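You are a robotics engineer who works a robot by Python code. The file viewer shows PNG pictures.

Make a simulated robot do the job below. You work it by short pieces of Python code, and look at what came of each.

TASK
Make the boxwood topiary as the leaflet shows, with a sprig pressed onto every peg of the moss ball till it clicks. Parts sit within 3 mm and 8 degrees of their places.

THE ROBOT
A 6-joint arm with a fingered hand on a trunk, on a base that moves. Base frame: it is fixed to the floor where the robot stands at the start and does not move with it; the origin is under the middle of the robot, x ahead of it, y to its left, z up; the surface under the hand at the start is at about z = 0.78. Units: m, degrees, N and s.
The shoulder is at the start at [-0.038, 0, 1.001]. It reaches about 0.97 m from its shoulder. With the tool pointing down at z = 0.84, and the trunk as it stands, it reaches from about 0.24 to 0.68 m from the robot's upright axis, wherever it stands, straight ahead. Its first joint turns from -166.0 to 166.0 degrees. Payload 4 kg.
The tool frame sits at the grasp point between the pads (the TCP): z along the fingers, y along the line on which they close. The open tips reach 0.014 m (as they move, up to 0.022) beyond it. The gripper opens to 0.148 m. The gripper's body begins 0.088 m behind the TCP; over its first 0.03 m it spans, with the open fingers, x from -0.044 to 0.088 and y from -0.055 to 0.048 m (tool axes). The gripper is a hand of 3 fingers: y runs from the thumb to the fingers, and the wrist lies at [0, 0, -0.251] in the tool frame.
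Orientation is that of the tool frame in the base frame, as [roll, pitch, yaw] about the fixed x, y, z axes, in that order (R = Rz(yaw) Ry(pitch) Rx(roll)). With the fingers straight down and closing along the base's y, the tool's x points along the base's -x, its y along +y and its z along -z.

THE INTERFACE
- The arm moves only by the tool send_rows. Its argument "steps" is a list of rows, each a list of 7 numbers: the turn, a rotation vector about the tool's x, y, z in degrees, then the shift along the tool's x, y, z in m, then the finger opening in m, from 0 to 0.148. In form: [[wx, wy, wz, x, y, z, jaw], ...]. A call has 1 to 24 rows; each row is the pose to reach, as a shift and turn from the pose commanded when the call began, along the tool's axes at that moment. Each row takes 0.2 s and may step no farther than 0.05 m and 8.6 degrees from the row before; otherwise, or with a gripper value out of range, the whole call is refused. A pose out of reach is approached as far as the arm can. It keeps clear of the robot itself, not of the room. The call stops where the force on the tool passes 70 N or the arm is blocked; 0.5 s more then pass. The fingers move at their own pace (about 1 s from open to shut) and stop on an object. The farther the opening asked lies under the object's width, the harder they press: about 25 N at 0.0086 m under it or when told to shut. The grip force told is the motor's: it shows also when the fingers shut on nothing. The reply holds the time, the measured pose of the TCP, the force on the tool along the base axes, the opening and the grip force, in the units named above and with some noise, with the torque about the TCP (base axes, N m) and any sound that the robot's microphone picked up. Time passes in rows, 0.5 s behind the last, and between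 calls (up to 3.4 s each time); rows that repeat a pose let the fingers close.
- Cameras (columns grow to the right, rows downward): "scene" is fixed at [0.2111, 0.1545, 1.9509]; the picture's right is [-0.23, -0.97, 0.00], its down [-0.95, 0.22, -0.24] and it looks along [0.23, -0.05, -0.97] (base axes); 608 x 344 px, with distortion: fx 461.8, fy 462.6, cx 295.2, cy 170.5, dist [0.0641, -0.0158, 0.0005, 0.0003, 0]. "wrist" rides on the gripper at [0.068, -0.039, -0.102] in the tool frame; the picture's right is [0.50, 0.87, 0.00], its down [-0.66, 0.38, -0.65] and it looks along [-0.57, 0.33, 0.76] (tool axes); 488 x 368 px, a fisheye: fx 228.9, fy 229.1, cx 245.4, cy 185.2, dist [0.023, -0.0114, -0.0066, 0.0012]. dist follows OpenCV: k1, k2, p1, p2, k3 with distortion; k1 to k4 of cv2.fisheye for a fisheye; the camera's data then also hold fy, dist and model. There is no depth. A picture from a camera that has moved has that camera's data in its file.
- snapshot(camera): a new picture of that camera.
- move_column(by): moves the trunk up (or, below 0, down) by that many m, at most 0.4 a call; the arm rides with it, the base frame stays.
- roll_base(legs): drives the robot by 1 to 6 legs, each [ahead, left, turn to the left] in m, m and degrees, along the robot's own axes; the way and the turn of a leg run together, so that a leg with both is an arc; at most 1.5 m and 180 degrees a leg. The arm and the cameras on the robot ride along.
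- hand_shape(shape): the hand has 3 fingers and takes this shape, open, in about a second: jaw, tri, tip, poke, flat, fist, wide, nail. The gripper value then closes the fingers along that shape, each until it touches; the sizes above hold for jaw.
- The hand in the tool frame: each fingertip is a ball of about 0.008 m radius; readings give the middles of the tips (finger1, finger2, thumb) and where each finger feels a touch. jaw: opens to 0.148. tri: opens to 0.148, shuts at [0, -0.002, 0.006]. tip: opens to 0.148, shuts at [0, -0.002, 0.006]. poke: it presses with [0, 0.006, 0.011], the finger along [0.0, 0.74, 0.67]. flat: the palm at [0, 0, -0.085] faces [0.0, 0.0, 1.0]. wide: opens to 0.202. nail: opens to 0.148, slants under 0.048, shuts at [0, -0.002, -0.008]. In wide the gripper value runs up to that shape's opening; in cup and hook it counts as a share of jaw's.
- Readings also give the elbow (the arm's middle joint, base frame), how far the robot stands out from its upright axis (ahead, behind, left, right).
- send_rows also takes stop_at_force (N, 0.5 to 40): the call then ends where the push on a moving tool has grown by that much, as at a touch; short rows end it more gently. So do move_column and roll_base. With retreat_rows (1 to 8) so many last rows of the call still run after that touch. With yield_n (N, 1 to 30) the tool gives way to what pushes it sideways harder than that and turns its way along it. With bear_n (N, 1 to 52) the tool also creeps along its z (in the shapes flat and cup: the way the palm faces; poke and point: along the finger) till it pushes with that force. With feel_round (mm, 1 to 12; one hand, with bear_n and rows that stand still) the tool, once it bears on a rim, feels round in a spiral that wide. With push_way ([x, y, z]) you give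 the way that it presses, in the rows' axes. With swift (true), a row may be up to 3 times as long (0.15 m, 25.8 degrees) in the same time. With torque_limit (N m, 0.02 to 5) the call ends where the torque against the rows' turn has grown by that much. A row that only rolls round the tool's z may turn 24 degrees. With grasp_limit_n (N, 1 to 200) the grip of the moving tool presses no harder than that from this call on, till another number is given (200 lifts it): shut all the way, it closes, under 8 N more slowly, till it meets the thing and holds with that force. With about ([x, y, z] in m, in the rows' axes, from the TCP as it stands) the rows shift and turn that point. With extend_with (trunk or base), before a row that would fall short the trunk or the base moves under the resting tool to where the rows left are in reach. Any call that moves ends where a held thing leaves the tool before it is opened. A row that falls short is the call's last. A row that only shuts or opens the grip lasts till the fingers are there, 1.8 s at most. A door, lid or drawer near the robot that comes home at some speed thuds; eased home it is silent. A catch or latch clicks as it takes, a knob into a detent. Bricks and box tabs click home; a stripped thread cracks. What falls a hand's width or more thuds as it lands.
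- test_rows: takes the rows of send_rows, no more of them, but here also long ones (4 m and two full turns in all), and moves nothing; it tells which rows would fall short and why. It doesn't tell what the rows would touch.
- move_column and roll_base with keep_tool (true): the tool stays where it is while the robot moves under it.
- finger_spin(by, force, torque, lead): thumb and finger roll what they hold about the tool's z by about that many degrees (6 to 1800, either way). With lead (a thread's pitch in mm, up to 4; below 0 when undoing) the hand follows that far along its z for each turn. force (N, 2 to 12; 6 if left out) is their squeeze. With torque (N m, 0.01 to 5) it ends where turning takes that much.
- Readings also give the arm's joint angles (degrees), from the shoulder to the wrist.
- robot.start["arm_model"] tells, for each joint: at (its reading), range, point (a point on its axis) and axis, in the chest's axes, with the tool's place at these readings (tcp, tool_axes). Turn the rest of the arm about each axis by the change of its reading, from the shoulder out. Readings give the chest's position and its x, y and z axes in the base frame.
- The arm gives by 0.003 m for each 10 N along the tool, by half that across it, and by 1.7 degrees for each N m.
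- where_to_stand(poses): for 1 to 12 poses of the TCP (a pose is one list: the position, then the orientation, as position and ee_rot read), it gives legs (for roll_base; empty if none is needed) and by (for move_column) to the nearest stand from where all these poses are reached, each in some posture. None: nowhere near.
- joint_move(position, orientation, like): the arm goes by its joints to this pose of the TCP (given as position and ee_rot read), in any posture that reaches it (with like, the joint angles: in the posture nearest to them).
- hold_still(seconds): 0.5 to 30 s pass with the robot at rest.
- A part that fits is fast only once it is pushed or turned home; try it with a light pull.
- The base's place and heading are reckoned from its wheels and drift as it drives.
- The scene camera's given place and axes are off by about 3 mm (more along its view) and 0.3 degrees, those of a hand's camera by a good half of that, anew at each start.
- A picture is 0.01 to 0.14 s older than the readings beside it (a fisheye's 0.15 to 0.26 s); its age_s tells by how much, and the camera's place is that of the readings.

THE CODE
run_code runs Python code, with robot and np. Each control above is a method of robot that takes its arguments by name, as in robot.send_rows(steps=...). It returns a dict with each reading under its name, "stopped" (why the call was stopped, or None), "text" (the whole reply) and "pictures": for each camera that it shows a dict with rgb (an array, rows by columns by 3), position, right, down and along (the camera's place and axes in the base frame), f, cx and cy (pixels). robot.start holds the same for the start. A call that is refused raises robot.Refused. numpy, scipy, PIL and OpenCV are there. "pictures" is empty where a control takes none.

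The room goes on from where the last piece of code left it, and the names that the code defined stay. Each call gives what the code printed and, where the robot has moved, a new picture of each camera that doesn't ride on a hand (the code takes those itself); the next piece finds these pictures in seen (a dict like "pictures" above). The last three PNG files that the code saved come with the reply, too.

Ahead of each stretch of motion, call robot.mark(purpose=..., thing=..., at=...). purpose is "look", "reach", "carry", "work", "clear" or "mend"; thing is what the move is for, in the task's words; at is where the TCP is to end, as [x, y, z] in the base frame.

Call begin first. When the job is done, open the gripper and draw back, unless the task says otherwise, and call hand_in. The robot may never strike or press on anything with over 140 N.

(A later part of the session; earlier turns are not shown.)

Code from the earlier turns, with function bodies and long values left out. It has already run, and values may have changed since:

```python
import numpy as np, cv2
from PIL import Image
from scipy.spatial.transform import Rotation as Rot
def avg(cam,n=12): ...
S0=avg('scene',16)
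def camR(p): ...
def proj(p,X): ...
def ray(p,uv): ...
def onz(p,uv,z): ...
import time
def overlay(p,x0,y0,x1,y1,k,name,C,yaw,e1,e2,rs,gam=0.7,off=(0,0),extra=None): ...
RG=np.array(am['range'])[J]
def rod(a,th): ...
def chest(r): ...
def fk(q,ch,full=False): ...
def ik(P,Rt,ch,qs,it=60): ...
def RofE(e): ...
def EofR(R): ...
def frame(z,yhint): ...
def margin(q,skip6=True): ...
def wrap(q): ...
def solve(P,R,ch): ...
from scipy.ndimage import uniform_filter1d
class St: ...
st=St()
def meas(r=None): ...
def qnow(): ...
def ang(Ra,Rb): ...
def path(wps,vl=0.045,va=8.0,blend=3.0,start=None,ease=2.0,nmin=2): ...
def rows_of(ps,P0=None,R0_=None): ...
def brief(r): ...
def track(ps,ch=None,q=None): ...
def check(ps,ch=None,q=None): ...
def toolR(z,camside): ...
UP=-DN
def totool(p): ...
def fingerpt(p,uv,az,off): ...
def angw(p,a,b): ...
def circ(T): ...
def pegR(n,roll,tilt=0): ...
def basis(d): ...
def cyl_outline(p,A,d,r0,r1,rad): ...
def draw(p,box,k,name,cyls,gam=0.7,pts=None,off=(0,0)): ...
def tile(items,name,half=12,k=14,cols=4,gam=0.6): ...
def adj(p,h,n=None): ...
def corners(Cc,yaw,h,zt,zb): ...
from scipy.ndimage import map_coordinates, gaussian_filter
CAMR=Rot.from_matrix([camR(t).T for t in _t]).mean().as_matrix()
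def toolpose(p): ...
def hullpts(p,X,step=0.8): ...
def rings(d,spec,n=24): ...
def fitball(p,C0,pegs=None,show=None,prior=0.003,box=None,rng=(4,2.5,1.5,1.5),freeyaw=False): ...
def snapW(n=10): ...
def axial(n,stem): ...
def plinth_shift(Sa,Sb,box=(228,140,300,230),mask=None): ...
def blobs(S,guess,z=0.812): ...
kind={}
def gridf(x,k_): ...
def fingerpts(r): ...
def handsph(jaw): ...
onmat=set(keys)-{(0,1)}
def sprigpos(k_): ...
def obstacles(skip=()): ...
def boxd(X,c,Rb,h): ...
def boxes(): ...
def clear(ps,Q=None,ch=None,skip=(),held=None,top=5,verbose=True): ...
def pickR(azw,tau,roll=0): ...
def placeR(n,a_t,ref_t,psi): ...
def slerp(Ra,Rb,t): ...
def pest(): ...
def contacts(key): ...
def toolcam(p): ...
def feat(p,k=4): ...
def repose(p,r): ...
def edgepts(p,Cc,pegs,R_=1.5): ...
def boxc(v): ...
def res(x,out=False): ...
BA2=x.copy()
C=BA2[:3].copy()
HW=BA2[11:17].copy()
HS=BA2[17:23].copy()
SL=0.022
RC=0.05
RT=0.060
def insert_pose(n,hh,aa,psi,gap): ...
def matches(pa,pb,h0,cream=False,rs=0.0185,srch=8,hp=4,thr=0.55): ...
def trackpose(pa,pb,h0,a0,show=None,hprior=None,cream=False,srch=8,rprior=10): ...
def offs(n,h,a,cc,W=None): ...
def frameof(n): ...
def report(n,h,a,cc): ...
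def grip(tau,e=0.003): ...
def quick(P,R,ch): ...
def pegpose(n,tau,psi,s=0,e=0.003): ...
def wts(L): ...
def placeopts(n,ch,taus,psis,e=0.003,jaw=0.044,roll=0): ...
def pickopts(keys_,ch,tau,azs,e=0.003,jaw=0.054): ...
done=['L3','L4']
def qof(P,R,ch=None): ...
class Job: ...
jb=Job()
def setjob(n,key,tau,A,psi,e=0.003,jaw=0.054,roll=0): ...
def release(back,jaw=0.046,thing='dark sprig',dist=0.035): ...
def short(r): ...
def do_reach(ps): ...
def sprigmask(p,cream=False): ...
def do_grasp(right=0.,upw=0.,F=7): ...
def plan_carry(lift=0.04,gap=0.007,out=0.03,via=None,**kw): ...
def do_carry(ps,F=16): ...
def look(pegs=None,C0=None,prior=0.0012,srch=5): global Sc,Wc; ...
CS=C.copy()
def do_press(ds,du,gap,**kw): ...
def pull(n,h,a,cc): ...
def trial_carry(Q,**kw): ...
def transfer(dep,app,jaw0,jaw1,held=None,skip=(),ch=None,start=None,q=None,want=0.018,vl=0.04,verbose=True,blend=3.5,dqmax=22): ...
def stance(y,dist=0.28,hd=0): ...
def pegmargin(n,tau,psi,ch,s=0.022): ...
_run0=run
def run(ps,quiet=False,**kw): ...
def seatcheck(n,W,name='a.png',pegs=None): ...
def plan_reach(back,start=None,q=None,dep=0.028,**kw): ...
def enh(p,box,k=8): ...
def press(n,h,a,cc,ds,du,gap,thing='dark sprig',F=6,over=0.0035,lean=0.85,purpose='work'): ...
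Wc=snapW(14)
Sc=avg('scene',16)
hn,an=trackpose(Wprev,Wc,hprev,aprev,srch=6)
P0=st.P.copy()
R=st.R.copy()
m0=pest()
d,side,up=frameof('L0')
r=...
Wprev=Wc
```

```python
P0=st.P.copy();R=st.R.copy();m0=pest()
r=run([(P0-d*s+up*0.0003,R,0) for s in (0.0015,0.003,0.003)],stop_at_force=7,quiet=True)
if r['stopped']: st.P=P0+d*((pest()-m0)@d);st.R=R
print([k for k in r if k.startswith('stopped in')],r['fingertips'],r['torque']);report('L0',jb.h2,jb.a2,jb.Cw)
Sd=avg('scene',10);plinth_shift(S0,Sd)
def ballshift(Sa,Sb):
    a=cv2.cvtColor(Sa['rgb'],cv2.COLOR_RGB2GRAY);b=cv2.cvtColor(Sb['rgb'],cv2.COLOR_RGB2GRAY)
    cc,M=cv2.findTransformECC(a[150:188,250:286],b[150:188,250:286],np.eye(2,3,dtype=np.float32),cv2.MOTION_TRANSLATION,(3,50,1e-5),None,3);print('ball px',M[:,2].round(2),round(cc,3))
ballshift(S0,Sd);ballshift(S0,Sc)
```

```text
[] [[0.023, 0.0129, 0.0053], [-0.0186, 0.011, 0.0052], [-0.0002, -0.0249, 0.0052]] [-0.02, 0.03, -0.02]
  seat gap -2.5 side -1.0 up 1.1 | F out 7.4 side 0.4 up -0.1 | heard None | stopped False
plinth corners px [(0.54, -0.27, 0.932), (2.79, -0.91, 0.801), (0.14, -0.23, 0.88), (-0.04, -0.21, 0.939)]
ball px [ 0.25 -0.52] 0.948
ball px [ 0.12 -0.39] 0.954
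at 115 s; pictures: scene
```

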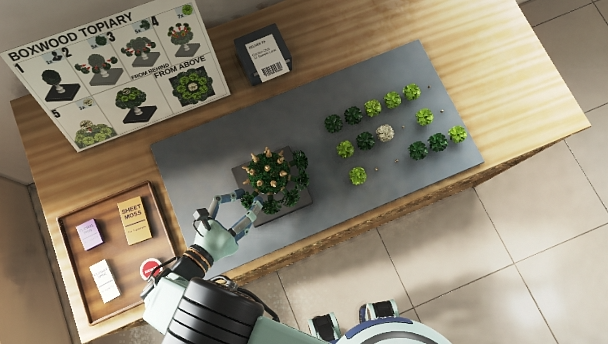

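```python
L=clear([(pest(),meas()[1],0.033)],skip=['L0'],top=3);print(st.r['touch'])
assert L[0][1][0]>0.001
P0=st.P.copy();R=st.R.copy();m0=pest()
r=run([(P0-d*s,R,0) for s in (0.0015,0.003,0.003)],stop_at_force=5,quiet=True)
if r['stopped']: st.P=P0+d*((pest()-m0)@d);st.R=R
print([k for k in r if k.startswith('stopped in')],r['fingertips'],r['torque']);report('L0',jb.h2,jb.a2,jb.Cw)
Sd=avg('scene',10);plinth_shift(S0,Sd);ballshift(S0,Sd)
```

```text
clear mm: [('sL1', 7.4, 'row0/s0'), ('L9', 11.9, 'row0/s24'), ('ball', 14.7, 'row0/s0')]
[[0.0206, 0.01, 0.0052], [-0.0145, 0.0105, 0.0035], [0.0011, -0.0213, 0.0062]]
['stopped in row 3'] [[0.023, 0.0129, 0.0053], [-0.0198, 0.0112, 0.005], [-0.0002, -0.0249, 0.0052]] [-0.04, -0.03, -0.02]
  seat gap -3.2 side -1.4 up 0.9 | F out 5.4 side 0.3 up -0.3 | heard None | stopped True
plinth corners px [(0.95, 0.04, 0.856), (2.71, -1.24, 0.834), (0.42, -0.56, 0.837), (0.01, -0.44, 0.969)]
ball px [ 0.32 -0.76] 0.933
at 117 s; pictures: scene
```

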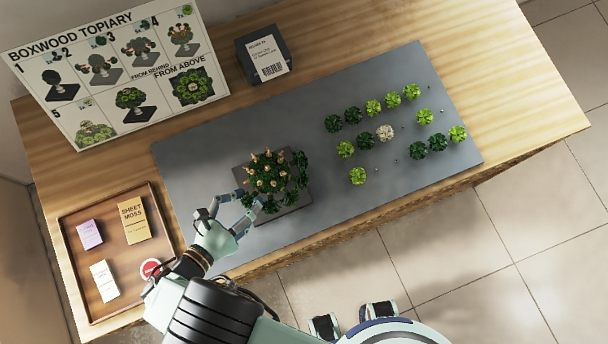

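```python
Wn=snapW(20);Sn=avg('scene',20)
Cn,_=fitball(adj(Wn,HW),C+[0.001,0.001,0],pegs=['L8','L9','T','U0','U4','U5','U6'],prior=0.002,freeyaw=True)
d,side,up=frameof('L0');T=circ(Wn['tips'])[0];print(T)
for z in (0.0052,0.007,0.009):
    X=Wn['P']+Wn['R']@np.r_[T[:2],z]-Cn;print(z,'head r %.4f side %.1f up %.1f'%(X@d,X@side*1e3,X@up*1e3))
Aw=Wn['R']@jb.a0;print('axis as on the mat: lean side %.1f up %.1f'%(np.degrees(Aw@side),np.degrees(Aw@up)))
box=(198,105,296,205)
Image.fromarray(np.hstack([enh(jb.Wa,box),enh(Wn,box)])).save('a.png')
cam=adj(Sn,HS);sh=np.array([0.0015,-0.0003,0])
draw(cam,(236,182,276,222),22,'b.png',[(CS+sh,d,RC,RC+0.012,0.006),(CS+sh,d,RC+0.012,RC+0.041,0.022)],gam=0.5);
```

```text
ball [0.4645 0.1607 0.9437] d mm [1.3 0.6 0.5] sd [0.19 0.33 0.23] n 132 ['L8', 'L9', 'T', 'U0', 'U5', 'U6'] rms px 0.47 grow 0.22 dyaw -0.02
[ 0.0021 -0.0003  0.0052]
0.0052 head r 0.0718 side 0.9 up 0.1
0.007 head r 0.0701 side 1.1 up -0.5
0.009 head r 0.0682 side 1.3 up -1.0
axis as on the mat: lean side 2.7 up -1.5
at 117 s; pictures: a.png, b.png
```

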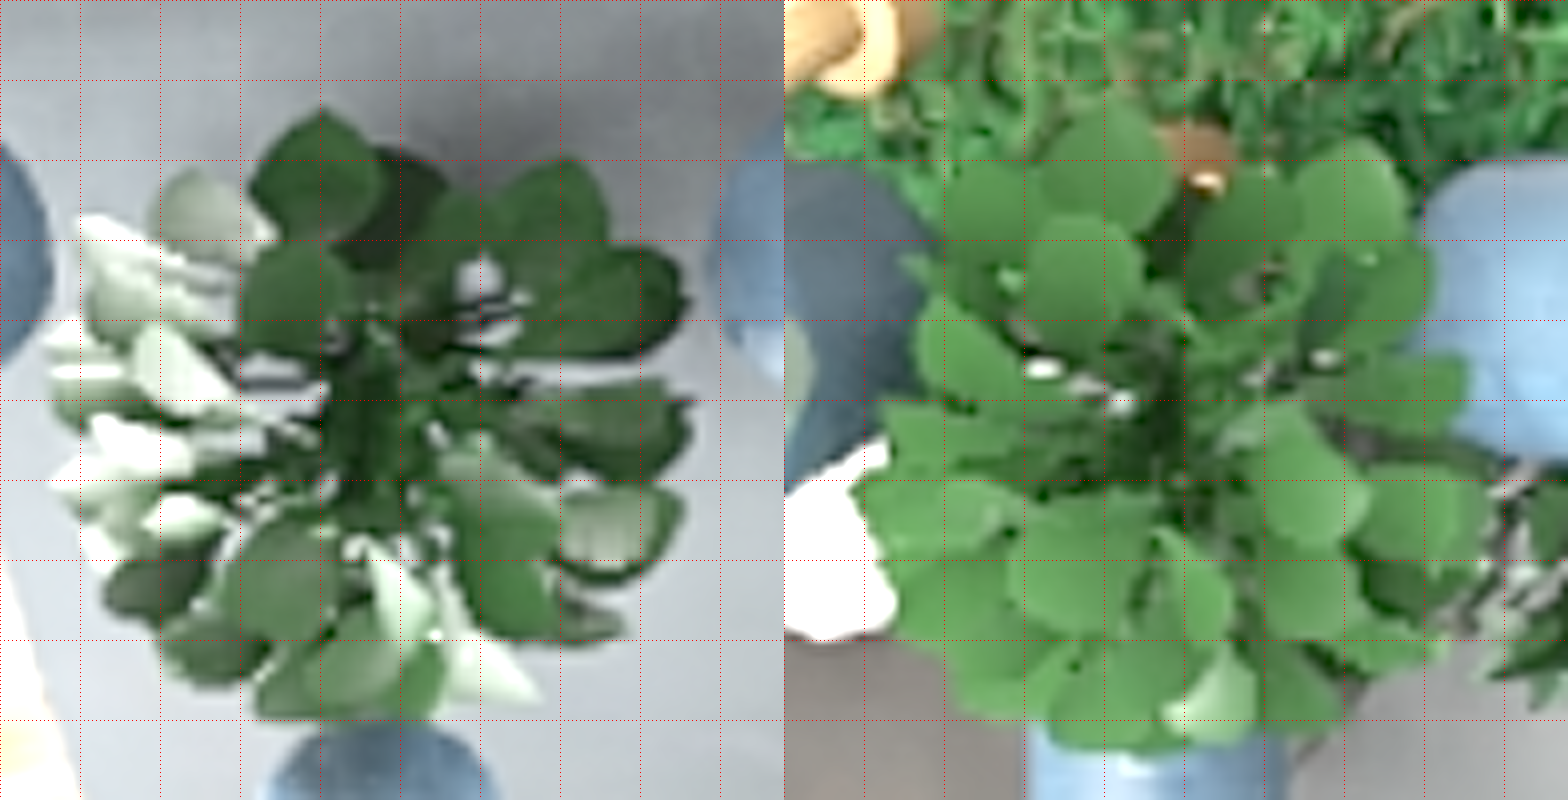

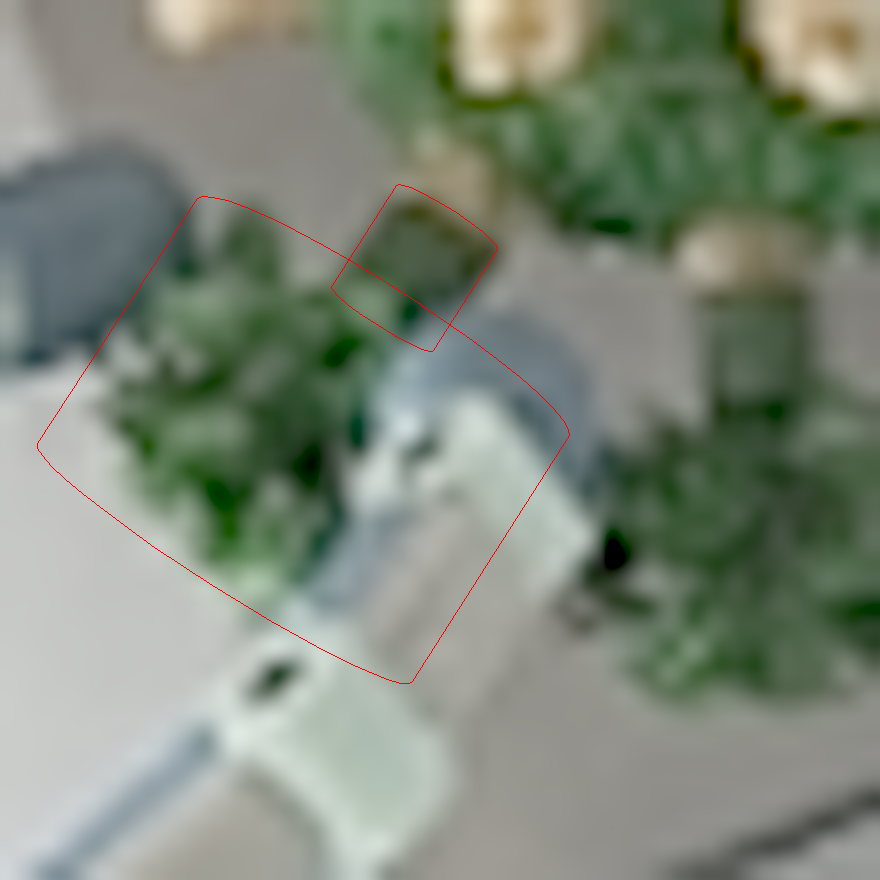

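```python
def wiggle(n,ls,lu,adv,cc,F=6):
    d,side,up=frameof(n);piv=cc+d*0.055+(st.P-pest());rv=np.radians(np.cross(d,side*ls+up*lu));P0=st.P.copy();R0_=st.R.copy();rows=[]
    for t in (0.33,0.67,1,1):
        Rr=Rot.from_rotvec(rv*t).as_matrix();rows.append((piv+Rr@(P0-piv)-d*adv*t,Rr@R0_,0))
    off=st.P-pest();r=run(rows,stop_at_force=F,quiet=True)
    if r['stopped']: st.P=pest()+off
    print([k for k in r if k.startswith('stopped in')],r['fingertips'],r['torque']);report(n,jb.h2,jb.a2,cc)
wiggle('L0',0,-3.5,0.001,Cn)
Wn2=snapW(16);Sd=avg('scene',10);ballshift(S0,Sd)
Image.fromarray(np.hstack([enh(Wn,box),enh(Wn2,box)])).save('a.png')
```

```text
[] [[0.023, 0.014, 0.0047], [-0.0198, 0.0109, 0.0064], [-0.0002, -0.0249, 0.0052]] [-0.04, -0.02, 0.03]
  seat gap -2.0 side 0.1 up 0.7 | F out 6.4 side 1.3 up -1.2 | heard snap | stopped False
ball px [ 0.25 -0.78] 0.944
at 118 s; pictures: scene, a.png
```

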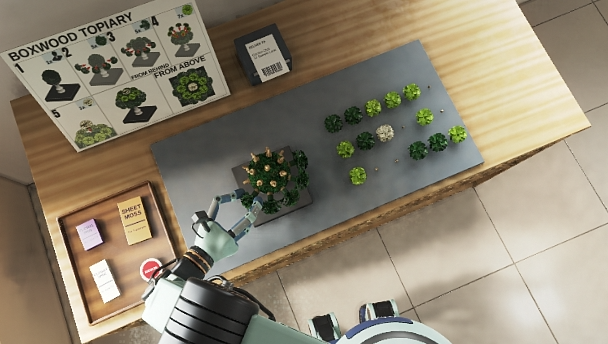

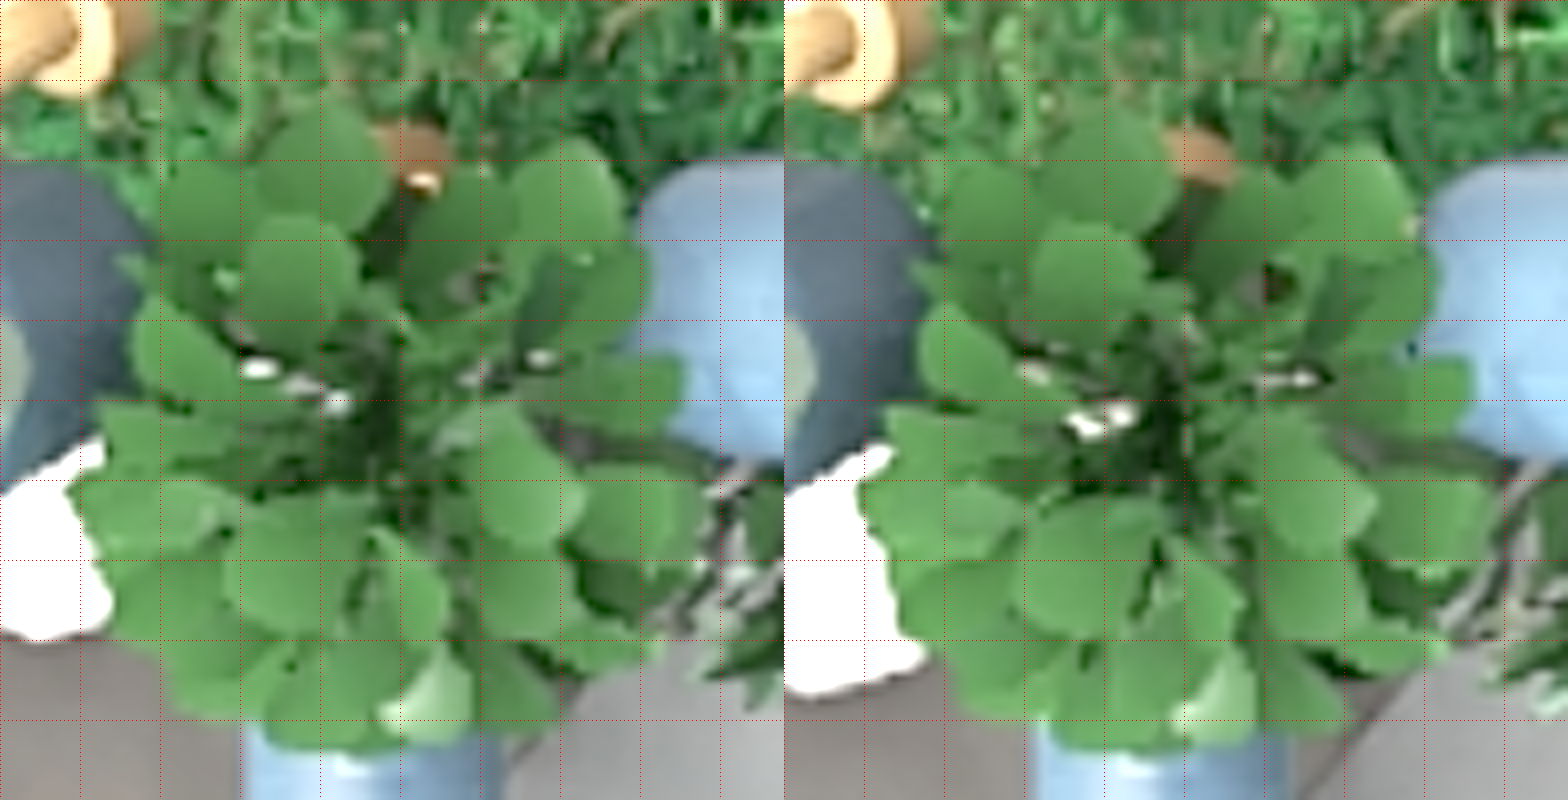

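```python
def pull(n,h,a,cc):
    d=frameof(n)[0];P0=st.P.copy();R=st.R.copy();m0=pest();F0=max(0,np.array(st.r['ft_force'])@d)
    L=0.0028+F0*0.0006;k=int(np.ceil(L/0.0004))
    r=run([(P0+d*L*i/k,R,0) for i in range(1,k+1)],stop_at_force=float(max(F0+0.9,1.8)),quiet=True)
    if r['stopped']: st.P=P0+d*((pest()-m0)@d);st.R=R
    print('pull: moved %.1f mm'%((pest()-m0)@d*1e3),[k for k in r if k.startswith('stopped in')],k);report(n,h,a,cc)
    return (bool(r['stopped']) or np.array(r['ft_force'])@d<-0.8) and not r.get('heard')
ok=pull('L0',jb.h2,jb.a2,Cn);print(ok)
```

```text
pull: moved 4.4 mm [] 17
  seat gap 2.4 side 0.2 up 1.2 | F out -0.4 side -0.1 up -0.6 | heard pop | stopped False
False
at 122 s; pictures: scene
```

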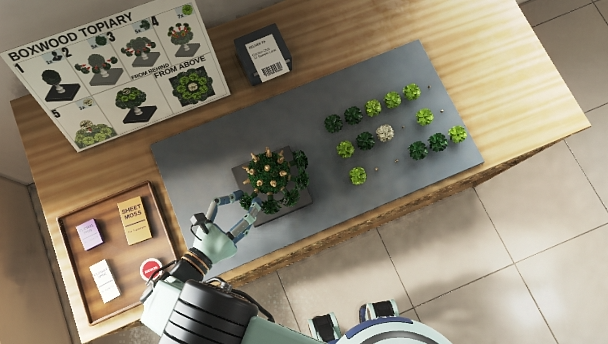

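```python
def pull(n,h,a,cc):
    d=frameof(n)[0];P0=st.P.copy();R=st.R.copy();m0=pest()
    r=run([(P0+d*0.0004*i,R,0) for i in range(1,8)],stop_at_force=2.0,quiet=True)
    if r['stopped']: st.P=P0+d*((pest()-m0)@d);st.R=R
    print('pull: moved %.1f mm'%((pest()-m0)@d*1e3),[k for k in r if k.startswith('stopped in')]);report(n,h,a,cc)
    return (bool(r['stopped']) or np.array(r['ft_force'])@d<-0.8) and not r.get('heard')
d,side,up=frameof('L0');P0=st.P.copy();R=st.R.copy()
robot.mark(purpose='mend',thing=jb.thing,at=list(P0+d*0.009))
r=run([(P0+d*s,R,0) for s in (0.003,0.007,0.009)],quiet=True);report('L0',jb.h2,jb.a2,Cn)
Wc=snapW(10);Wc['Pcmd']=st.P.copy();jb.Cw=Cn
do_press(0,-0.3,2.5,F=7,lean=0,over=0.006)
```

```text
seat gap 11.6 side 0.8 up 0.2 | F out -0.9 side 0.6 up -0.3 | heard None | stopped False
press: turned 0.0 tips [[0.0237, 0.0138, 0.0045], [-0.0188, 0.0107, 0.0046], [0.0, -0.025, 0.0054]] grip 15.8 ['stopped in row 12'] 12
  seat gap -1.9 side 0.9 up 1.1 | F out 3.6 side 0.8 up 0.5 | heard snap | stopped True
pull: moved -0.1 mm ['stopped in row 2']
  seat gap -2.0 side 1.1 up 0.9 | F out -0.2 side -0.9 up 0.6 | heard None | stopped True
HOME ['L3', 'L4', 'L2', 'L1', 'L0']
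plinth corners px [(0.5, -0.57, 0.963), (2.59, -1.47, 0.806), (0.2, -0.82, 0.921), (-0.09, -0.38, 0.864)]
at 127 s; pictures: scene, a.png, b.png
```

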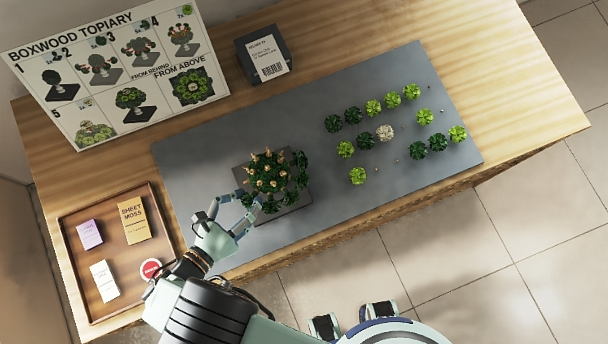

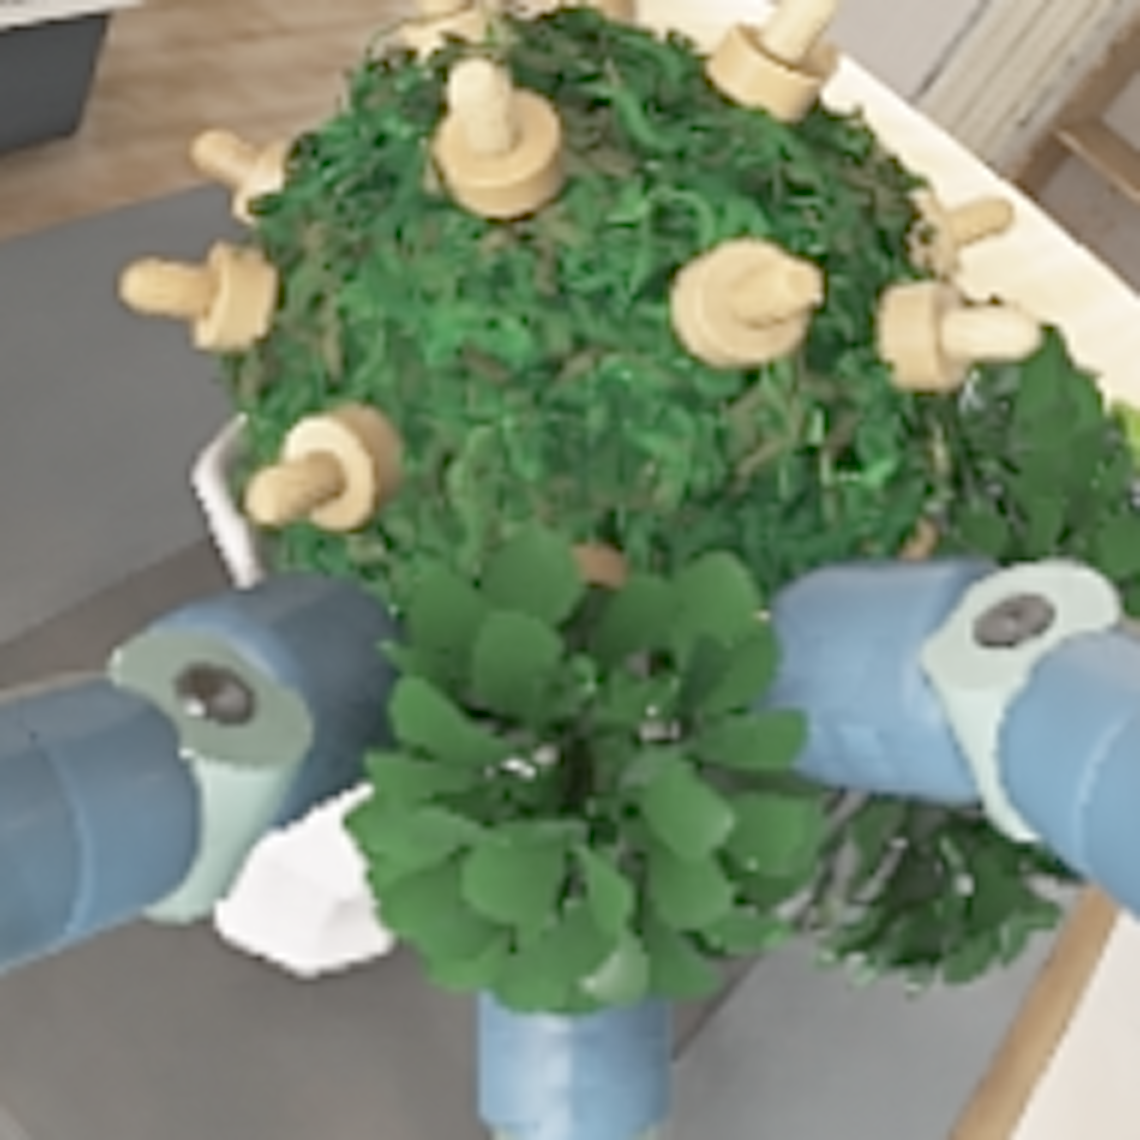

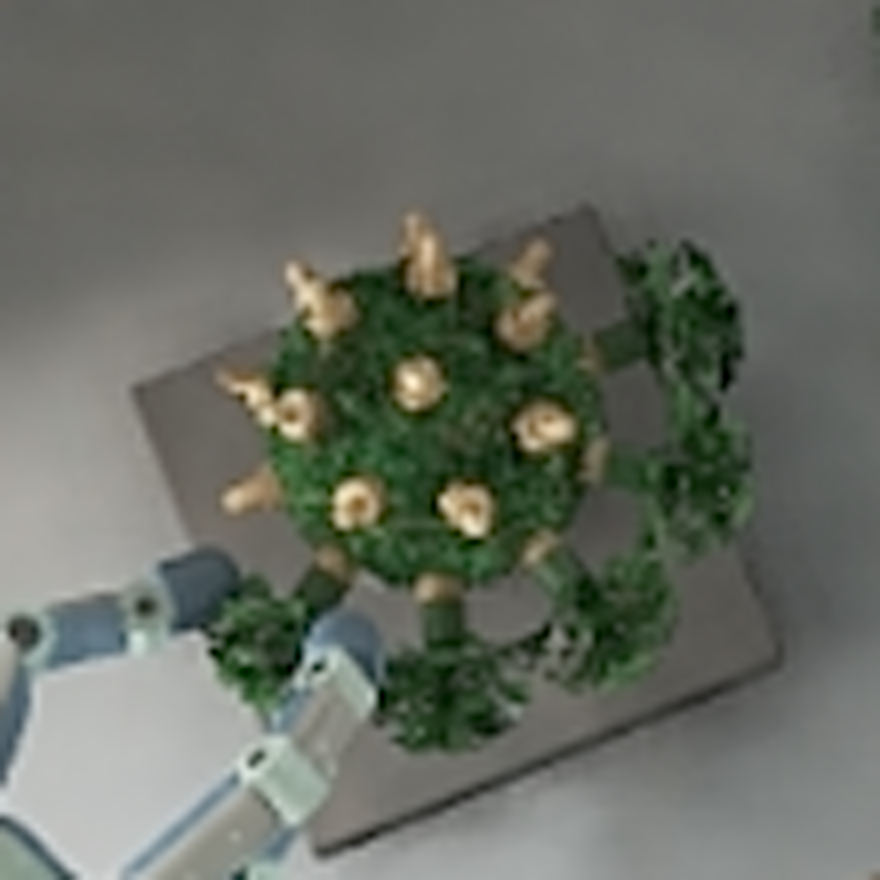

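```python
def pull(n,h,a,cc,thr=None):
    d=frameof(n)[0];P0=st.P.copy();R=st.R.copy();m0=pest();F0=max(0,np.array(st.r['ft_force'])@d)
    r=run([(P0+d*0.0004*i,R,0) for i in range(1,9)],stop_at_force=thr or float(np.clip(F0+1.0,1.7,4.2)),quiet=True)
    if r['stopped']: st.P=P0+d*((pest()-m0)@d);st.R=R
    print('pull: moved %.1f mm'%((pest()-m0)@d*1e3),[k for k in r if k.startswith('stopped in')]);report(n,h,a,cc)
    return (bool(r['stopped']) or np.array(r['ft_force'])@d<-0.8) and not r.get('heard')
print(pull('L0',jb.h2,jb.a2,Cn,1.7))
```

```text
pull: moved 0.1 mm ['stopped in row 2']
  seat gap -1.9 side 1.1 up 0.8 | F out 1.3 side -0.3 up 0.5 | heard None | stopped True
True
at 127 s; pictures: scene
```

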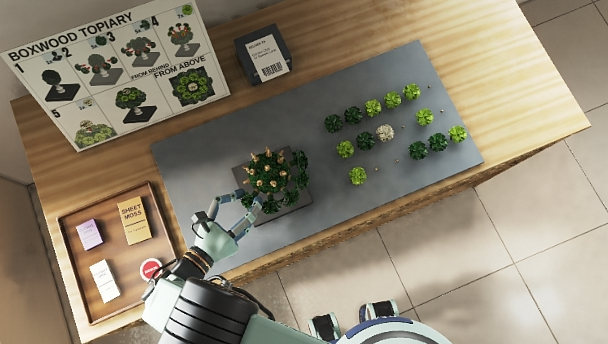

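```python
Sd=avg('scene',12);ballshift(S0,Sd)
def ballnow(Sd):
    a=cv2.cvtColor(S0['rgb'],cv2.COLOR_RGB2GRAY);b=cv2.cvtColor(Sd['rgb'],cv2.COLOR_RGB2GRAY)
    cc,M=cv2.findTransformECC(a[156:188,252:284],b[156:188,252:284],np.eye(2,3,dtype=np.float32),cv2.MOTION_TRANSLATION,(3,50,1e-5),None,3)
    cam=adj(S0,HS);X=BA2[:3]+[0,0,0.04];return BA2[:3]+onz(cam,proj(cam,X)[0]+M[:,2],X[2])[0]-X
CS=ballnow(Sd);print(CS);C=CS.copy()
ch=chest(st.r);psis=range(-40,101,20);print('         ',' '.join('%7d'%p for p in psis))
placeopts('L6',ch,(50,55,58),psis);done.append('L6');placeopts('L5',ch,(30,40,50),psis);done.append('L5')
psis=range(-100,21,20);print('         ',' '.join('%7d'%p for p in psis))
for y in (0.08,0.15):
    ch2,x=stance(y);print('stance',x,y)
    placeopts('L7',ch2,(48,52),psis);done.append('L7');placeopts('L8',ch2,(35,45),psis);done.append('L8');placeopts('L9',ch2,(25,35),psis);done=done[:-2]
done=done[:5];print(done)
azs=[70,100,130,160,175,190,205,220,250]
for tau in (55,40):
    print('tau',tau,' '.join('%10d'%p for p in azs));pickopts([k_ for k_ in sorted(onmat) if kind[k_]=='D'],ch,tau,azs,jaw=0.052)
```

```text
ball px [ 0.31 -0.84] 0.946
[0.4638 0.1582 0.9432]
              -40     -20       0      20      40      60      80     100
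L6 tau 50   -99/6   -99/5   -99/9     4/5     8/6    3/11   -99/7   -99/6
L6 tau 55   -99/5   -99/4     5/8    16/4    17/5    12/9     2/6   -99/5
L6 tau 58   -99/5   -99/3    14/7    22/3    22/5    16/9     6/6   -99/4
L5 tau 30 -99/-13 -99/-12    3/-5  13/-12  16/-13   15/-5    10/6     2/5
L5 tau 40 -99/-16  -6/-14   15/-6  26/-14  29/-16   26/-7    18/5     8/4
L5 tau 50 -99/-19   7/-16   27/-8  39/-16  42/-19   36/-9    26/5    12/4
             -100     -80     -60     -40     -20       0      20
stance 0.019810746347100915 0.08
L7 tau 48   -99/6   -99/8   -2/11     5/7     6/2    1/-7 -99/-16
L7 tau 52   -99/5    -6/7    4/10    12/6    14/1   10/-8  -1/-17
L8 tau 35     0/9    8/11   15/14    18/9    16/4    8/-6  -7/-13
L8 tau 45     4/7    16/9   25/12    30/7    29/2   20/-7   5/-15
L9 tau 25    15/6    22/6   28/-4  32/-12  31/-11   27/-4  20/-11
L9 tau 35    16/5    27/6   32/-6  35/-15  42/-13   36/-6  26/-13
stance 0.007753367256890041 0.15
L7 tau 48   -99/6    -2/8    6/11    12/7    12/2    5/-7 -99/-16
L7 tau 52   -10/5     2/7   12/10    18/6    19/1   13/-8  -4/-17
L8 tau 35     5/9   14/11   21/14    25/9    22/4   15/-6   2/-13
L8 tau 45     9/7    22/9   31/12    36/7    35/2   26/-7  11/-15
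L9 tau 25    18/6    26/6   32/-4  36/-12  37/-11   33/-4  27/-11
L9 tau 35    17/5    26/6   24/-6  28/-15  34/-13   42/-6  32/-13
['L3', 'L4', 'L2', 'L1', 'L0']
tau 55         70        100        130        160        175        190        205        220        250
(0, 3)  49/65/-33  39/53/-24    22/59/1    17/66/1    20/63/2    26/58/2   35/56/-8  46/58/-19  40/74/-18
(0, 4)  50/64/-33    41/51/1  25/56/-18  23/60/-19   27/57/-7    35/55/2   45/56/-8  52/61/-19  33/81/-18
(1, 1)  36/78/-18  52/58/-62  31/54/-22  20/63/-19   19/64/-7  22/60/-16   29/56/-8  38/55/-19  49/65/-33
(2, 0)     9/97/1  48/65/-25  46/51/-73  31/53/-16   28/55/-8  30/54/-34   35/51/-8  43/51/-19  50/63/-33
(2, 1)  12/93/-18  49/62/-18  46/49/-54  32/51/-19  31/52/-23  34/51/-16   40/50/-8  50/51/-19  46/67/-18
tau 40         70        100        130        160        175        190        205        220        250
(0, 3)   56/51/-4    37/37/1    24/36/5    20/40/5    22/39/5    27/38/3   34/39/-8  43/43/-21  55/59/-11
(0, 4)  58/50/-11    41/35/5  28/33/-11  26/35/-21   30/35/-8    35/36/3   43/40/-8  53/47/-21  48/66/-11
(1, 1)  52/62/-11   49/44/-9  32/35/-11  23/37/-21   23/37/-8   25/37/-3   30/36/-8  37/38/-21  56/51/-11
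(2, 0)    35/76/5   55/52/-1  47/35/-28   35/29/-5    33/29/0   34/29/-2   38/30/-8  44/33/-21  56/49/-11
(2, 1)  35/74/-11    55/49/0  47/32/-11  36/27/-21   36/27/-8   38/28/-3   43/30/-8  50/36/-21  53/55/-11
at 127 s; pictures: none, as the robot has not moved
```

```python
def rawfeat(p):
    im=np.asarray(p['rgb'],np.float32)+4;L=np.log(im[...,1]);ch=np.log(im[...,1]/im[...,2])
    return np.tanh(np.dstack([L-gaussian_filter(L,3),ch-gaussian_filter(ch,3)])*4).astype(np.float32)
def depthmap(Wpre,Wa,h0,cream=False,show=None):
    ca=adj(Wa,HW);cp=adj(Wpre,HW);H=Wa['P']+Wa['R']@h0;c=proj(ca,H)[0].astype(int);vw=H-ca['position'];D0=np.linalg.norm(vw);vw/=D0
    vv,uu_=np.mgrid[c[1]-52:c[1]+53,c[0]-52:c[0]+53];rays=ray(ca,np.c_[uu_.ravel(),vv.ravel()]);Fa=rawfeat(Wa)[vv,uu_];Fp=rawfeat(Wpre);zs=np.arange(-0.032,0.0321,0.002)
    b=np.linalg.norm(np.cross(rays,H-ca['position']),axis=1).reshape(vv.shape);m=sprigmask(Wa,cream)[vv,uu_]&(b<0.021)
    bx=lambda x:cv2.blur(x,(9,9)).mean(2) if x.ndim==3 else cv2.blur(x,(9,9))
    ma=cv2.blur(Fa,(9,9));va=bx(Fa*Fa)-(ma*ma).mean(2);best=None
    for du in np.arange(-1.5,1.6,0.5):
        S=[]
        for z in zs:
            q=proj(cp,ca['position']+rays*((D0+z)/(rays@vw))[:,None]).astype(np.float32);Fw=cv2.remap(Fp,(q[:,0]+du).reshape(vv.shape).astype(np.float32),q[:,1].reshape(vv.shape),cv2.INTER_CUBIC)
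            mw=cv2.blur(Fw,(9,9));S.append((bx(Fa*Fw)-(ma*mw).mean(2))/np.sqrt(np.maximum(va*(bx(Fw*Fw)-(mw*mw).mean(2)),1e-6)))
        S=np.array(S);sc=S.max(0)[m].mean()
        if best is None or sc>best[0]: best=(sc,du,S)
    S=best[2];w=np.exp((S-S.max(0))/0.02);Z=(w*zs[:,None,None]).sum(0)/w.sum(0);sdz=np.sqrt((w*(zs[:,None,None]-Z)**2).sum(0)/w.sum(0));ok=(S.max(0)>0.6)&(sdz<0.007)
    shell=-np.sqrt(np.maximum(0.0185**2-b*b,0));g=ok&m
    print('depth: ncc %.2f du %.1f good %.2f | centre %.1f rim %.1f | slope vs shell %.2f'%(best[0],best[1],ok[m].mean(),np.median(Z[g&(b<0.01)])*1e3,np.median(Z[g&(b>0.018)])*1e3,np.polyfit(shell[g],Z[g],1)[0]))
    Z=Z-np.median(Z[g&(b>0.017)])-0.002
    if show:
        o=cv2.applyColorMap(np.clip((Z+0.022)/0.044*255,0,255).astype(np.uint8),cv2.COLORMAP_JET)*g[...,None];Image.fromarray(np.hstack([cv2.resize(o.astype(np.uint8),None,fx=6,fy=6,interpolation=0),cv2.resize(np.clip(Wa['rgb'][vv,uu_]*1.5,0,255).astype(np.uint8),None,fx=6,fy=6,interpolation=2)])).save(show)
    full=np.full((368,488),np.nan);full[vv,uu_]=np.where(ok,Z,np.nan);return full
def track2(pa,pb,h0,a0,Zm,cream=False,srch=8,rprior=10,thr=0.55,hprior=None,quiet=False):
    cam,(X,A,B)=matches(pa,pb,h0,cream,srch=srch,thr=thr);vw=h0-cam['position'];D0=np.linalg.norm(vw);vw/=D0
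    z=Zm[A[:,1],A[:,0]];g=np.isfinite(z)&(np.abs(np.nan_to_num(z))<0.026);A=A[g];B=B[g];rv=ray(cam,A);X=cam['position']+rv*((D0+z[g])/(rv@vw))[:,None];hpz=h0 if hprior is None else hprior
    def pe(x): return proj(cam,(X-h0)@Rot.from_rotvec(np.radians(x[3:])).as_matrix().T+h0+x[:3]*1e-3)-B
    e0=pe(np.zeros(6));Jm=np.stack([(pe(np.eye(6)[i]*0.5)-pe(-np.eye(6)[i]*0.5)) for i in range(6)],-1)
    Pm=np.vstack([np.r_[vw,0,0,0]/0.1,np.c_[np.zeros((3,3)),np.eye(3)/rprior]]);pb_=np.r_[(hpz-h0)@vw*1e3/0.1,0,0,0]
    def sol(w,x,e): return x+np.linalg.lstsq(np.vstack([(Jm*w[:,None,None]).reshape(-1,6),Pm]),np.r_[-(e*w[:,None]).ravel(),pb_-Pm@x],rcond=None)[0]
    best=None;rg=np.random.default_rng(0)
    for it in range(400):
        w=np.zeros(len(X));w[rg.choice(len(X),4,replace=False)]=1;x=sol(w,np.zeros(6),e0);e=np.linalg.norm(e0+Jm@x,axis=1);sc=np.exp(-e**2/1.5).sum()
        if best is None or sc>best[0]: best=(sc,x)
    x=best[1]
    for it in range(15):
        e=pe(x);en=np.linalg.norm(e,axis=1);x=sol(1/(1+(en/0.9)**2),x,e)
    h=h0+x[:3]*1e-3;a=Rot.from_rotvec(np.radians(x[3:])).apply(a0)
    if not quiet: print('track2: n',len(X),'inl',int((en<1).sum()),'shift',x[:3].round(1),'rot (pic right, down, view)',(CAMR.T@x[3:]).round(1),'axis change %.1f'%np.degrees(np.arccos(min(1,a@a0))),'h',h)
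    return h,a
Zm=depthmap(jb.Wpre,jb.Wa,jb.h0,show='a.png')
for W_ in (Wn,Wn2):
    h_,a_=track2(jb.Wa,W_,jb.h0,jb.a0,Zm,srch=9,thr=0.5);offs('L0',h_,a_,Cn,W_)
    h_,a_=trackpose(jb.Wa,W_,jb.h0,jb.a0,srch=9);offs('L0',h_,a_,Cn,W_)
```

```text
depth: ncc 0.59 du 0.0 good 0.49 | centre -8.9 rim -6.8 | slope vs shell 0.35
track2: n 175 inl 30 shift [0.6 0.3 0.3] rot (pic right, down, view) [-2.2 -0.5  0.4] axis change 2.2 h [ 0.0011 -0.0013  0.0072]
gap -11.9 side -0.6 up -1.6 | lean side 1.7 up 0.4
track: n 221 inl 24 shift [ 0.5 -0.1  0.3] rot [ 2.3 -0.9  2.3] axis change 1.5 h [ 0.001  -0.0017  0.0072] stem [ 0.0074 -0.0061  0.0278]
gap -11.9 side -2.0 up -1.0 | lean side 4.2 up -1.2
track2: n 165 inl 24 shift [0.4 0.6 0.1] rot (pic right, down, view) [-4.1 -2.  -0.1] axis change 4.2 h [ 0.0009 -0.001   0.007 ]
gap -12.0 side -0.8 up -1.9 | lean side 2.0 up -0.8
track: n 222 inl 22 shift [2.3 1.3 0.9] rot [-2.4  7.8 -2.2] axis change 7.3 h [ 0.0027 -0.0003  0.0078] stem [ 0.012  -0.0036  0.0275]
gap -12.7 side 0.5 up 3.9 | lean side 0.9 up -11.9
at 127 s; pictures: a.png
```

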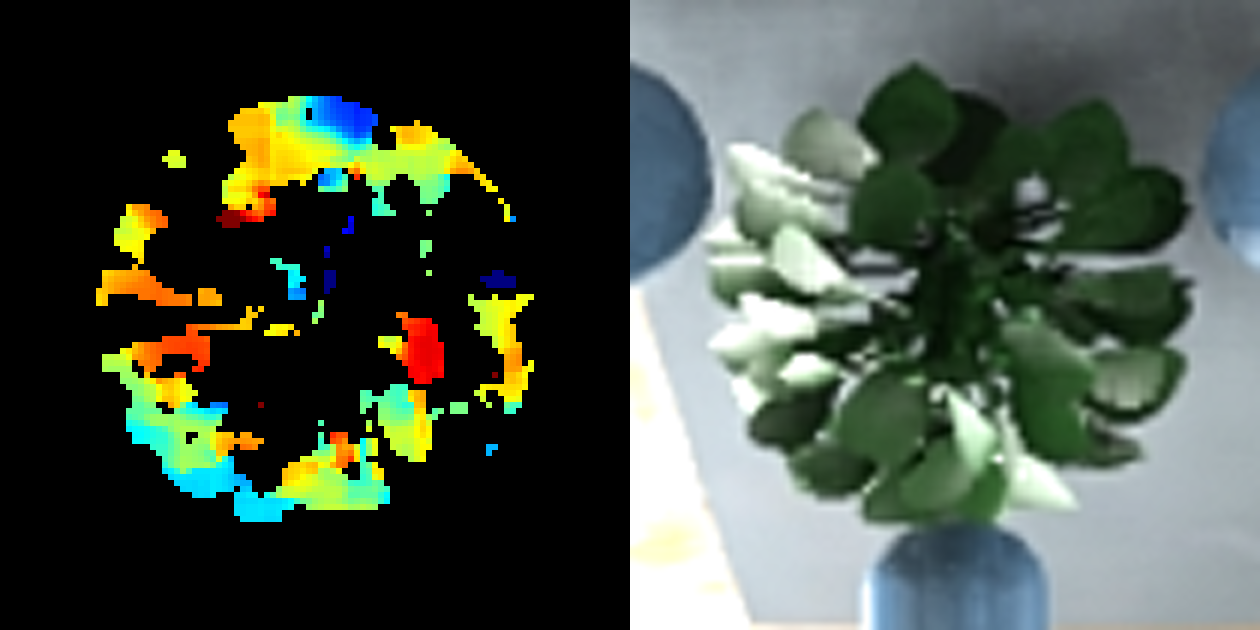

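```python
back=-st.R[:,2]
clear([(st.P+back*s,st.R,0.046) for s in np.linspace(0,0.035,8)],skip=['L0'],top=3)
def trial_carry(Q,**kw):
    d=frameof(jb.n)[0];R=placeR(jb.n,jb.a,jb.ref,jb.psi);P=C+d*(RT+0.007+SL)-R@jb.h;S=jb.Pg+UP*0.03;q=track([(jb.Pg,jb.Rg,0),(S,jb.Rg,0)],None,Q[-1])[0][-1]
    return transfer([(S+UP*0.02,jb.Rg)],[(P+d*kw.pop('out',0.015)+kw.pop('via',0),R),(P,R)],0.,0.,held=(jb.h,jb.a),skip=[jb.n,jb.key],vl=0.035,start=(S,jb.Rg,0.),q=q,**kw)
for A in (175,190):
    print('--',A);setjob('L6',(0,3),55,A,30,jaw=0.052)
    clear([(jb.Pg-jb.Rg[:,2]*s,jb.Rg,0.052) for s in (0,0.01,0.02)],skip=[jb.key])
    try:
        ps,Q=plan_reach(back,start=(st.P+back*0.035,st.R,0.046));ps2,Q2=trial_carry(Q,out=0.006,via=UP*0.03)
    except AssertionError as e: print(e)
```

```text
clear mm: [('sL1', 6.3, 'row0/s0'), ('L9', 12.8, 'row0/s24'), ('ball', 20.0, 'row0/s0')]
-- 175
q pick [ 36.  58. 127. 150.  64. 118.] q place [ -2.  61.  56.  30.  91. -68.]
clear mm: [('mat', 1.5, 'row0/s0'), ('(0, 4)', 10.4, 'row0/s24'), ('(1, 4)', 55.3, 'row0/s12'), ('(1, 2)', 55.8, 'row0/s0'), ('(0, 5)', 60.8, 'row0/s26')]
bow (1, 0.08, 0.11, 0.6) mid clearance 19
rows 57 ik err 0.0 margins [102.  63.  11.  15.  10.  56.] max dq [3.6 2.5 3.5 8.1 3.  5. ] end [ 38.  55. 131. 149.  65. 116.]
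clear mm: [('mat', 17.6, 'row56/s0'), ('(0, 3)', 18.0, 'row56/s0'), ('U0', 18.7, 'row17/s37'), ('T', 19.1, 'row18/s50')]
bow (1, 0, 0, 1) mid clearance 20
rows 42 ik err 0.0 margins [124.  53.  16.  16.  17.  54.] max dq [2.1 1.  3.3 4.1 2.9 6.1] end [ -2.  65.  48.  30.  95. -66.]
clear mm: [('ball', 17.0, 'row41/s44'), ('sL4', 20.3, 'row33/s24'), ('urn', 22.0, 'row41/s44'), ('L5', 23.1, 'row41/s25')]
-- 190
q pick [ 42.  58. 120. 128.  59. 120.] q place [ -2.  61.  56.  30.  91. -68.]
clear mm: [('mat', 1.5, 'row0/s0'), ('(0, 4)', 2.8, 'row0/s25'), ('(0, 5)', 48.0, 'row0/s28'), ('(1, 2)', 57.7, 'row0/s12'), ('(1, 4)', 57.8, 'row0/s12')]
bow (1, 0.11, 0.05, 0.6) mid clearance 25
rows 57 ik err 0.0 margins [103.  62.  19.  39.   5.  53.] max dq [3.2 2.8 2.4 7.  3.  5.4] end [ 45.  56. 124. 125.  60. 119.]
clear mm: [('(0, 4)', 16.0, 'row56/s24'), ('mat', 17.6, 'row56/s0'), ('(0, 3)', 18.0, 'row56/s0'), ('U0', 24.6, 'row15/s21')]
bow (1, 0, 0, 1) mid clearance 20
rows 41 ik err 0.0 margins [121.  53.  23.  39.  18.  50.] max dq [1.9 1.2 3.4 3.  2.1 6.1] end [ -2.  65.  48.  30.  95. -66.]
clear mm: [('ball', 17.0, 'row40/s44'), ('(0, 4)', 18.7, 'row0/s26'), ('sL4', 20.4, 'row32/s24'), ('urn', 22.0, 'row40/s44')]
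at 127 s; pictures: none, as the robot has not moved
```

```python
def flip(q): q=q.copy();q[3]=wrap(q[3]+180);q[4]*=-1;q[5]=wrap(q[5]+180);return q
def ik3(q,P,ch):
    q=q.copy()
    for i in range(30):
        p,R,pts,axs=fk(q,ch,True);e=P-p
        if np.linalg.norm(e)<1e-4: return q
        Jm=np.cross(axs[:3],p-pts[:3]).T;dq=np.linalg.solve(Jm.T@Jm+1e-4*np.eye(3),Jm.T@e);q[:3]+=np.degrees(dq*min(1,0.3/np.abs(dq).max()))
    return None
def jpath(Qw,jaws,ch,vl=0.04,va=8.2,blend=3.0,ease=2.0):
    F=[fk(q,ch) for q in Qw];s=[0]
    for a,b in zip(F[:-1],F[1:]): s.append(s[-1]+max(np.linalg.norm(b[0]-a[0])/vl,ang(a[1],b[1])/va,1e-3))
    s=np.array(s);N=240;ss=np.linspace(0,s[-1],N);W=np.c_[np.array(Qw),jaws];D=np.array([np.interp(ss,s,W[:,i]) for i in range(7)]).T
    h=int(min(blend/2/s[-1]*N,N/2-2)/2)
    for _ in range(2):
        if h>=1: D=uniform_filter1d(np.r_[2*D[0]-D[h:0:-1],D,2*D[-1]-D[-2:-h-2:-1]],2*h+1,axis=0)[h:-h]
    F=[fk(q[:6],ch) for q in D];X=np.array([f[0] for f in F]);RR=Rot.from_matrix([f[1] for f in F])
    ds=np.maximum.reduce([np.linalg.norm(np.diff(X,axis=0),axis=1)/vl,np.degrees((RR[:-1].inv()*RR[1:]).magnitude())/va,np.abs(np.diff(D[:,:6],axis=0)).max(1)/13])+1e-9
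    cs=np.r_[0,np.cumsum(ds)];L=cs[-1]
    def prof(L):
        n=int(np.ceil(L+ease));t=np.arange(n)+.5;v=np.minimum(1,np.minimum(t,n-t)/ease);return np.cumsum(v)/v.sum()*L
    u=prof(L);cuts=[len(u)]
    if len(u)>24:
        k=int(np.ceil(L/22));u=[];cuts=[]
        for i in range(k): u+=list(L*i/k+prof(L/k));cuts.append(len(u))
    Q=np.array([[np.interp(x,cs,D[:,i]) for i in range(7)] for x in u]);ps=Rows((*fk(q[:6],ch),float(np.clip(q[6],0,0.148))) for q in Q);ps.cuts=cuts
    return ps,Q[:,:6]
class Rows(list): cuts=None
def transferJ(dep,app,jaw0,jaw1,held=None,skip=(),start=None,q=None,want=0.018,vl=0.04,branch=None,verbose=True,ch=None):
    ch=ch or chest(st.r);start=start or (st.P,st.R,jaw0);q=qnow() if q is None else q
    Qd=list(track([(start[0],start[1],0)]+[(P,R,0) for P,R in dep],ch,q)[0]);qa=Qd[-1];q1=qof(*app[0],ch);opts=[]
    for br,qb in [(1,q1),(-1,flip(q1))]:
        if (branch is None or branch==br) and np.minimum(qb-RG[:,0],RG[:,1]-qb).min()>5: opts.append((np.abs(qb-qa)[3:].sum(),qb))
    qb=min(opts,key=lambda x:x[0])[1];Qa=list(track([(P,R,0) for P,R in app],ch,qb)[0]);ts=np.linspace(0,1,9)[1:-1]
    Pa=fk(qa,ch)[0];Pb=app[0][0];e=(Pb-Pa)*[1,1,0];out=np.cross(UP,e/np.linalg.norm(e));out*=np.sign(out@((Pa+Pb)/2-C)+1e-9)
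    cands=[(u,o,k_,g) for u in (0,0.025,0.05,0.08,0.11,0.15,0.19) for o in (0,0.025,0.05,0.08,0.11) for k_ in ((1,0.6,1.7) if u+o>0 else (1,)) for g in (1,0.65,1.5)]
    def pts(u,o,k_,g): return [Pa*(1-t)+Pb*t+(UP*u+out*o)*np.sin(np.pi*t**k_) for t in ts]
    def length(c): return np.linalg.norm(np.diff(np.array([Pa]+pts(*c)+[Pb]),axis=0),axis=1).sum()+(0.04 if c[3]!=1 else 0)
    best=None;tried=0
    for c in sorted(cands,key=length):
        M=[]
        for P,t in zip(pts(*c),ts):
            qq=qa*(1-t)+qb*t;qq[3:]=(qa*(1-t**c[3])+qb*t**c[3])[3:];qq=ik3(qq,P,ch)
            if qq is None or np.minimum(qq-RG[:,0],RG[:,1]-qq).min()<5 or qq[2]<20: break
            M.append(qq)
        if len(M)<len(ts): continue
        if clear([(*fk(m,ch),max(jaw0,jaw1)) for m in M],np.array(M),ch,skip,held,verbose=False)[0][1][0]<want*0.6: continue
        ps,Q=jpath(Qd+M+Qa,[jaw0]*len(Qd)+[jaw0+(jaw1-jaw0)*min(1,t*1.5) for t in ts]+[jaw1]*len(Qa),ch,vl=vl);ps[-1]=(app[-1][0].copy(),app[-1][1],jaw1)
        far=[i for i,p in enumerate(ps) if np.linalg.norm(p[0]-start[0])>0.045 and np.linalg.norm(p[0]-ps[-1][0])>0.035]
        cl=clear([ps[i] for i in far],Q[far],ch,skip,held,verbose=False)[0][1][0];tried+=1
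        if best is None or cl>best[0]+0.001: best=(cl,ps,Q,c)
        if cl>=want or tried>20: break
    assert best,'no path'
    Q=best[2]
    if verbose: print('bow',best[3],'mid clearance %.0f'%(best[0]*1e3),'rows',best[1].cuts,'margins',np.minimum(Q-RG[:,0],RG[:,1]-Q).min(0).round(),'end',Q[-1].round());clear(best[1],Q,ch,skip,held,top=4)
    return best[1],Q
_run1=run
def run(ps,quiet=False,**kw):
    if getattr(ps,'cuts',None):
        a=0
        for b in ps.cuts:
            r=_run0(list(ps[a:b]),True if b<len(ps) else quiet,**kw);a=b
            if b<len(ps): print('  mid q',qnow(),'err',((pest()-st.P)*1e3).round(1),round(ang(meas()[1],st.R),1))
            if r['stopped']: break
        return r
    return _run1(ps,quiet,**kw)
def plan_reach(back,start=None,q=None,dep=0.028,**kw):
    z=jb.Rg[:,2];s=start or (st.P,st.R,st.jaw)
    return transferJ([(s[0]+back*dep,s[1])],[(jb.Pg-z*0.055+UP*0.012,jb.Rg),(jb.Pg-z*0.028,jb.Rg)],s[2],jb.jaw,start=s,q=q,**kw)
def trial_carry(Q,out=0.02,via=0,**kw):
    d=frameof(jb.n)[0];R=placeR(jb.n,jb.a,jb.ref,jb.psi);P=C+d*(RT+0.007+SL)-R@jb.h;S=jb.Pg+UP*0.03;q=track([(jb.Pg,jb.Rg,0),(S,jb.Rg,0)],None,Q[-1])[0][-1]
    return transferJ([(S+UP*0.02,jb.Rg)],[(P+d*out+via,R),(P,R)],0.,0.,held=(jb.h,jb.a),skip=[jb.n,jb.key],vl=0.035,start=(S,jb.Rg,0.),q=q,**kw)
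for A in (160,180):
    print('--',A);setjob('L6',(0,3),55,A,30,jaw=0.052)
    print([(n,round(v[0]*1e3,1),v[2]) for n,v in clear([(jb.Pg,jb.Rg,0.052)],skip=[jb.key],verbose=False)], 'camera to table',(boxd((jb.Pg+jb.Rg@np.array([0.068,-0.039,-0.108]))[None],*boxes()[1][1:3],np.array(boxes()[1][3]))-0.024).round(3))
    t0=time.time();ps,Q=plan_reach(back,start=(st.P+back*0.035,st.R,0.046));ps2,Q2=trial_carry(Q,out=0.008,via=UP*0.03);print(time.time()-t0)
```

```text
-- 160
q pick [ 27.  58. 130. 173.  67. 121.] q place [ -2.  61.  56.  30.  91. -68.]
[('mat', np.float64(0.6), 41), ('(0, 4)', np.float64(18.1), 24), ('(1, 2)', np.float64(48.0), 0), ('(1, 4)', np.float64(54.0), 12), ('(0, 0)', np.float64(66.2), 8)] camera to table [0.001]
Traceback (most recent call last):
  File "code77", line 76, in <module>
    t0=time.time();ps,Q=plan_reach(back,start=(st.P+back*0.035,st.R,0.046));ps2,Q2=trial_carry(Q,out=0.008,via=UP*0.03);print(time.time()-t0)
                        ~~~~~~~~~~^^^^^^^^^^^^^^^^^^^^^^^^^^^^^^^^^^^^^^^^^
  File "code77", line 69, in plan_reach
    return transferJ([(s[0]+back*dep,s[1])],[(jb.Pg-z*0.055+UP*0.012,jb.Rg),(jb.Pg-z*0.028,jb.Rg)],s[2],jb.jaw,start=s,q=q,**kw)
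  File "code77", line 53, in transferJ
    assert best,'no path'
           ^^^^
AssertionError: no path
at 127 s; pictures: none, as the robot has not moved
```

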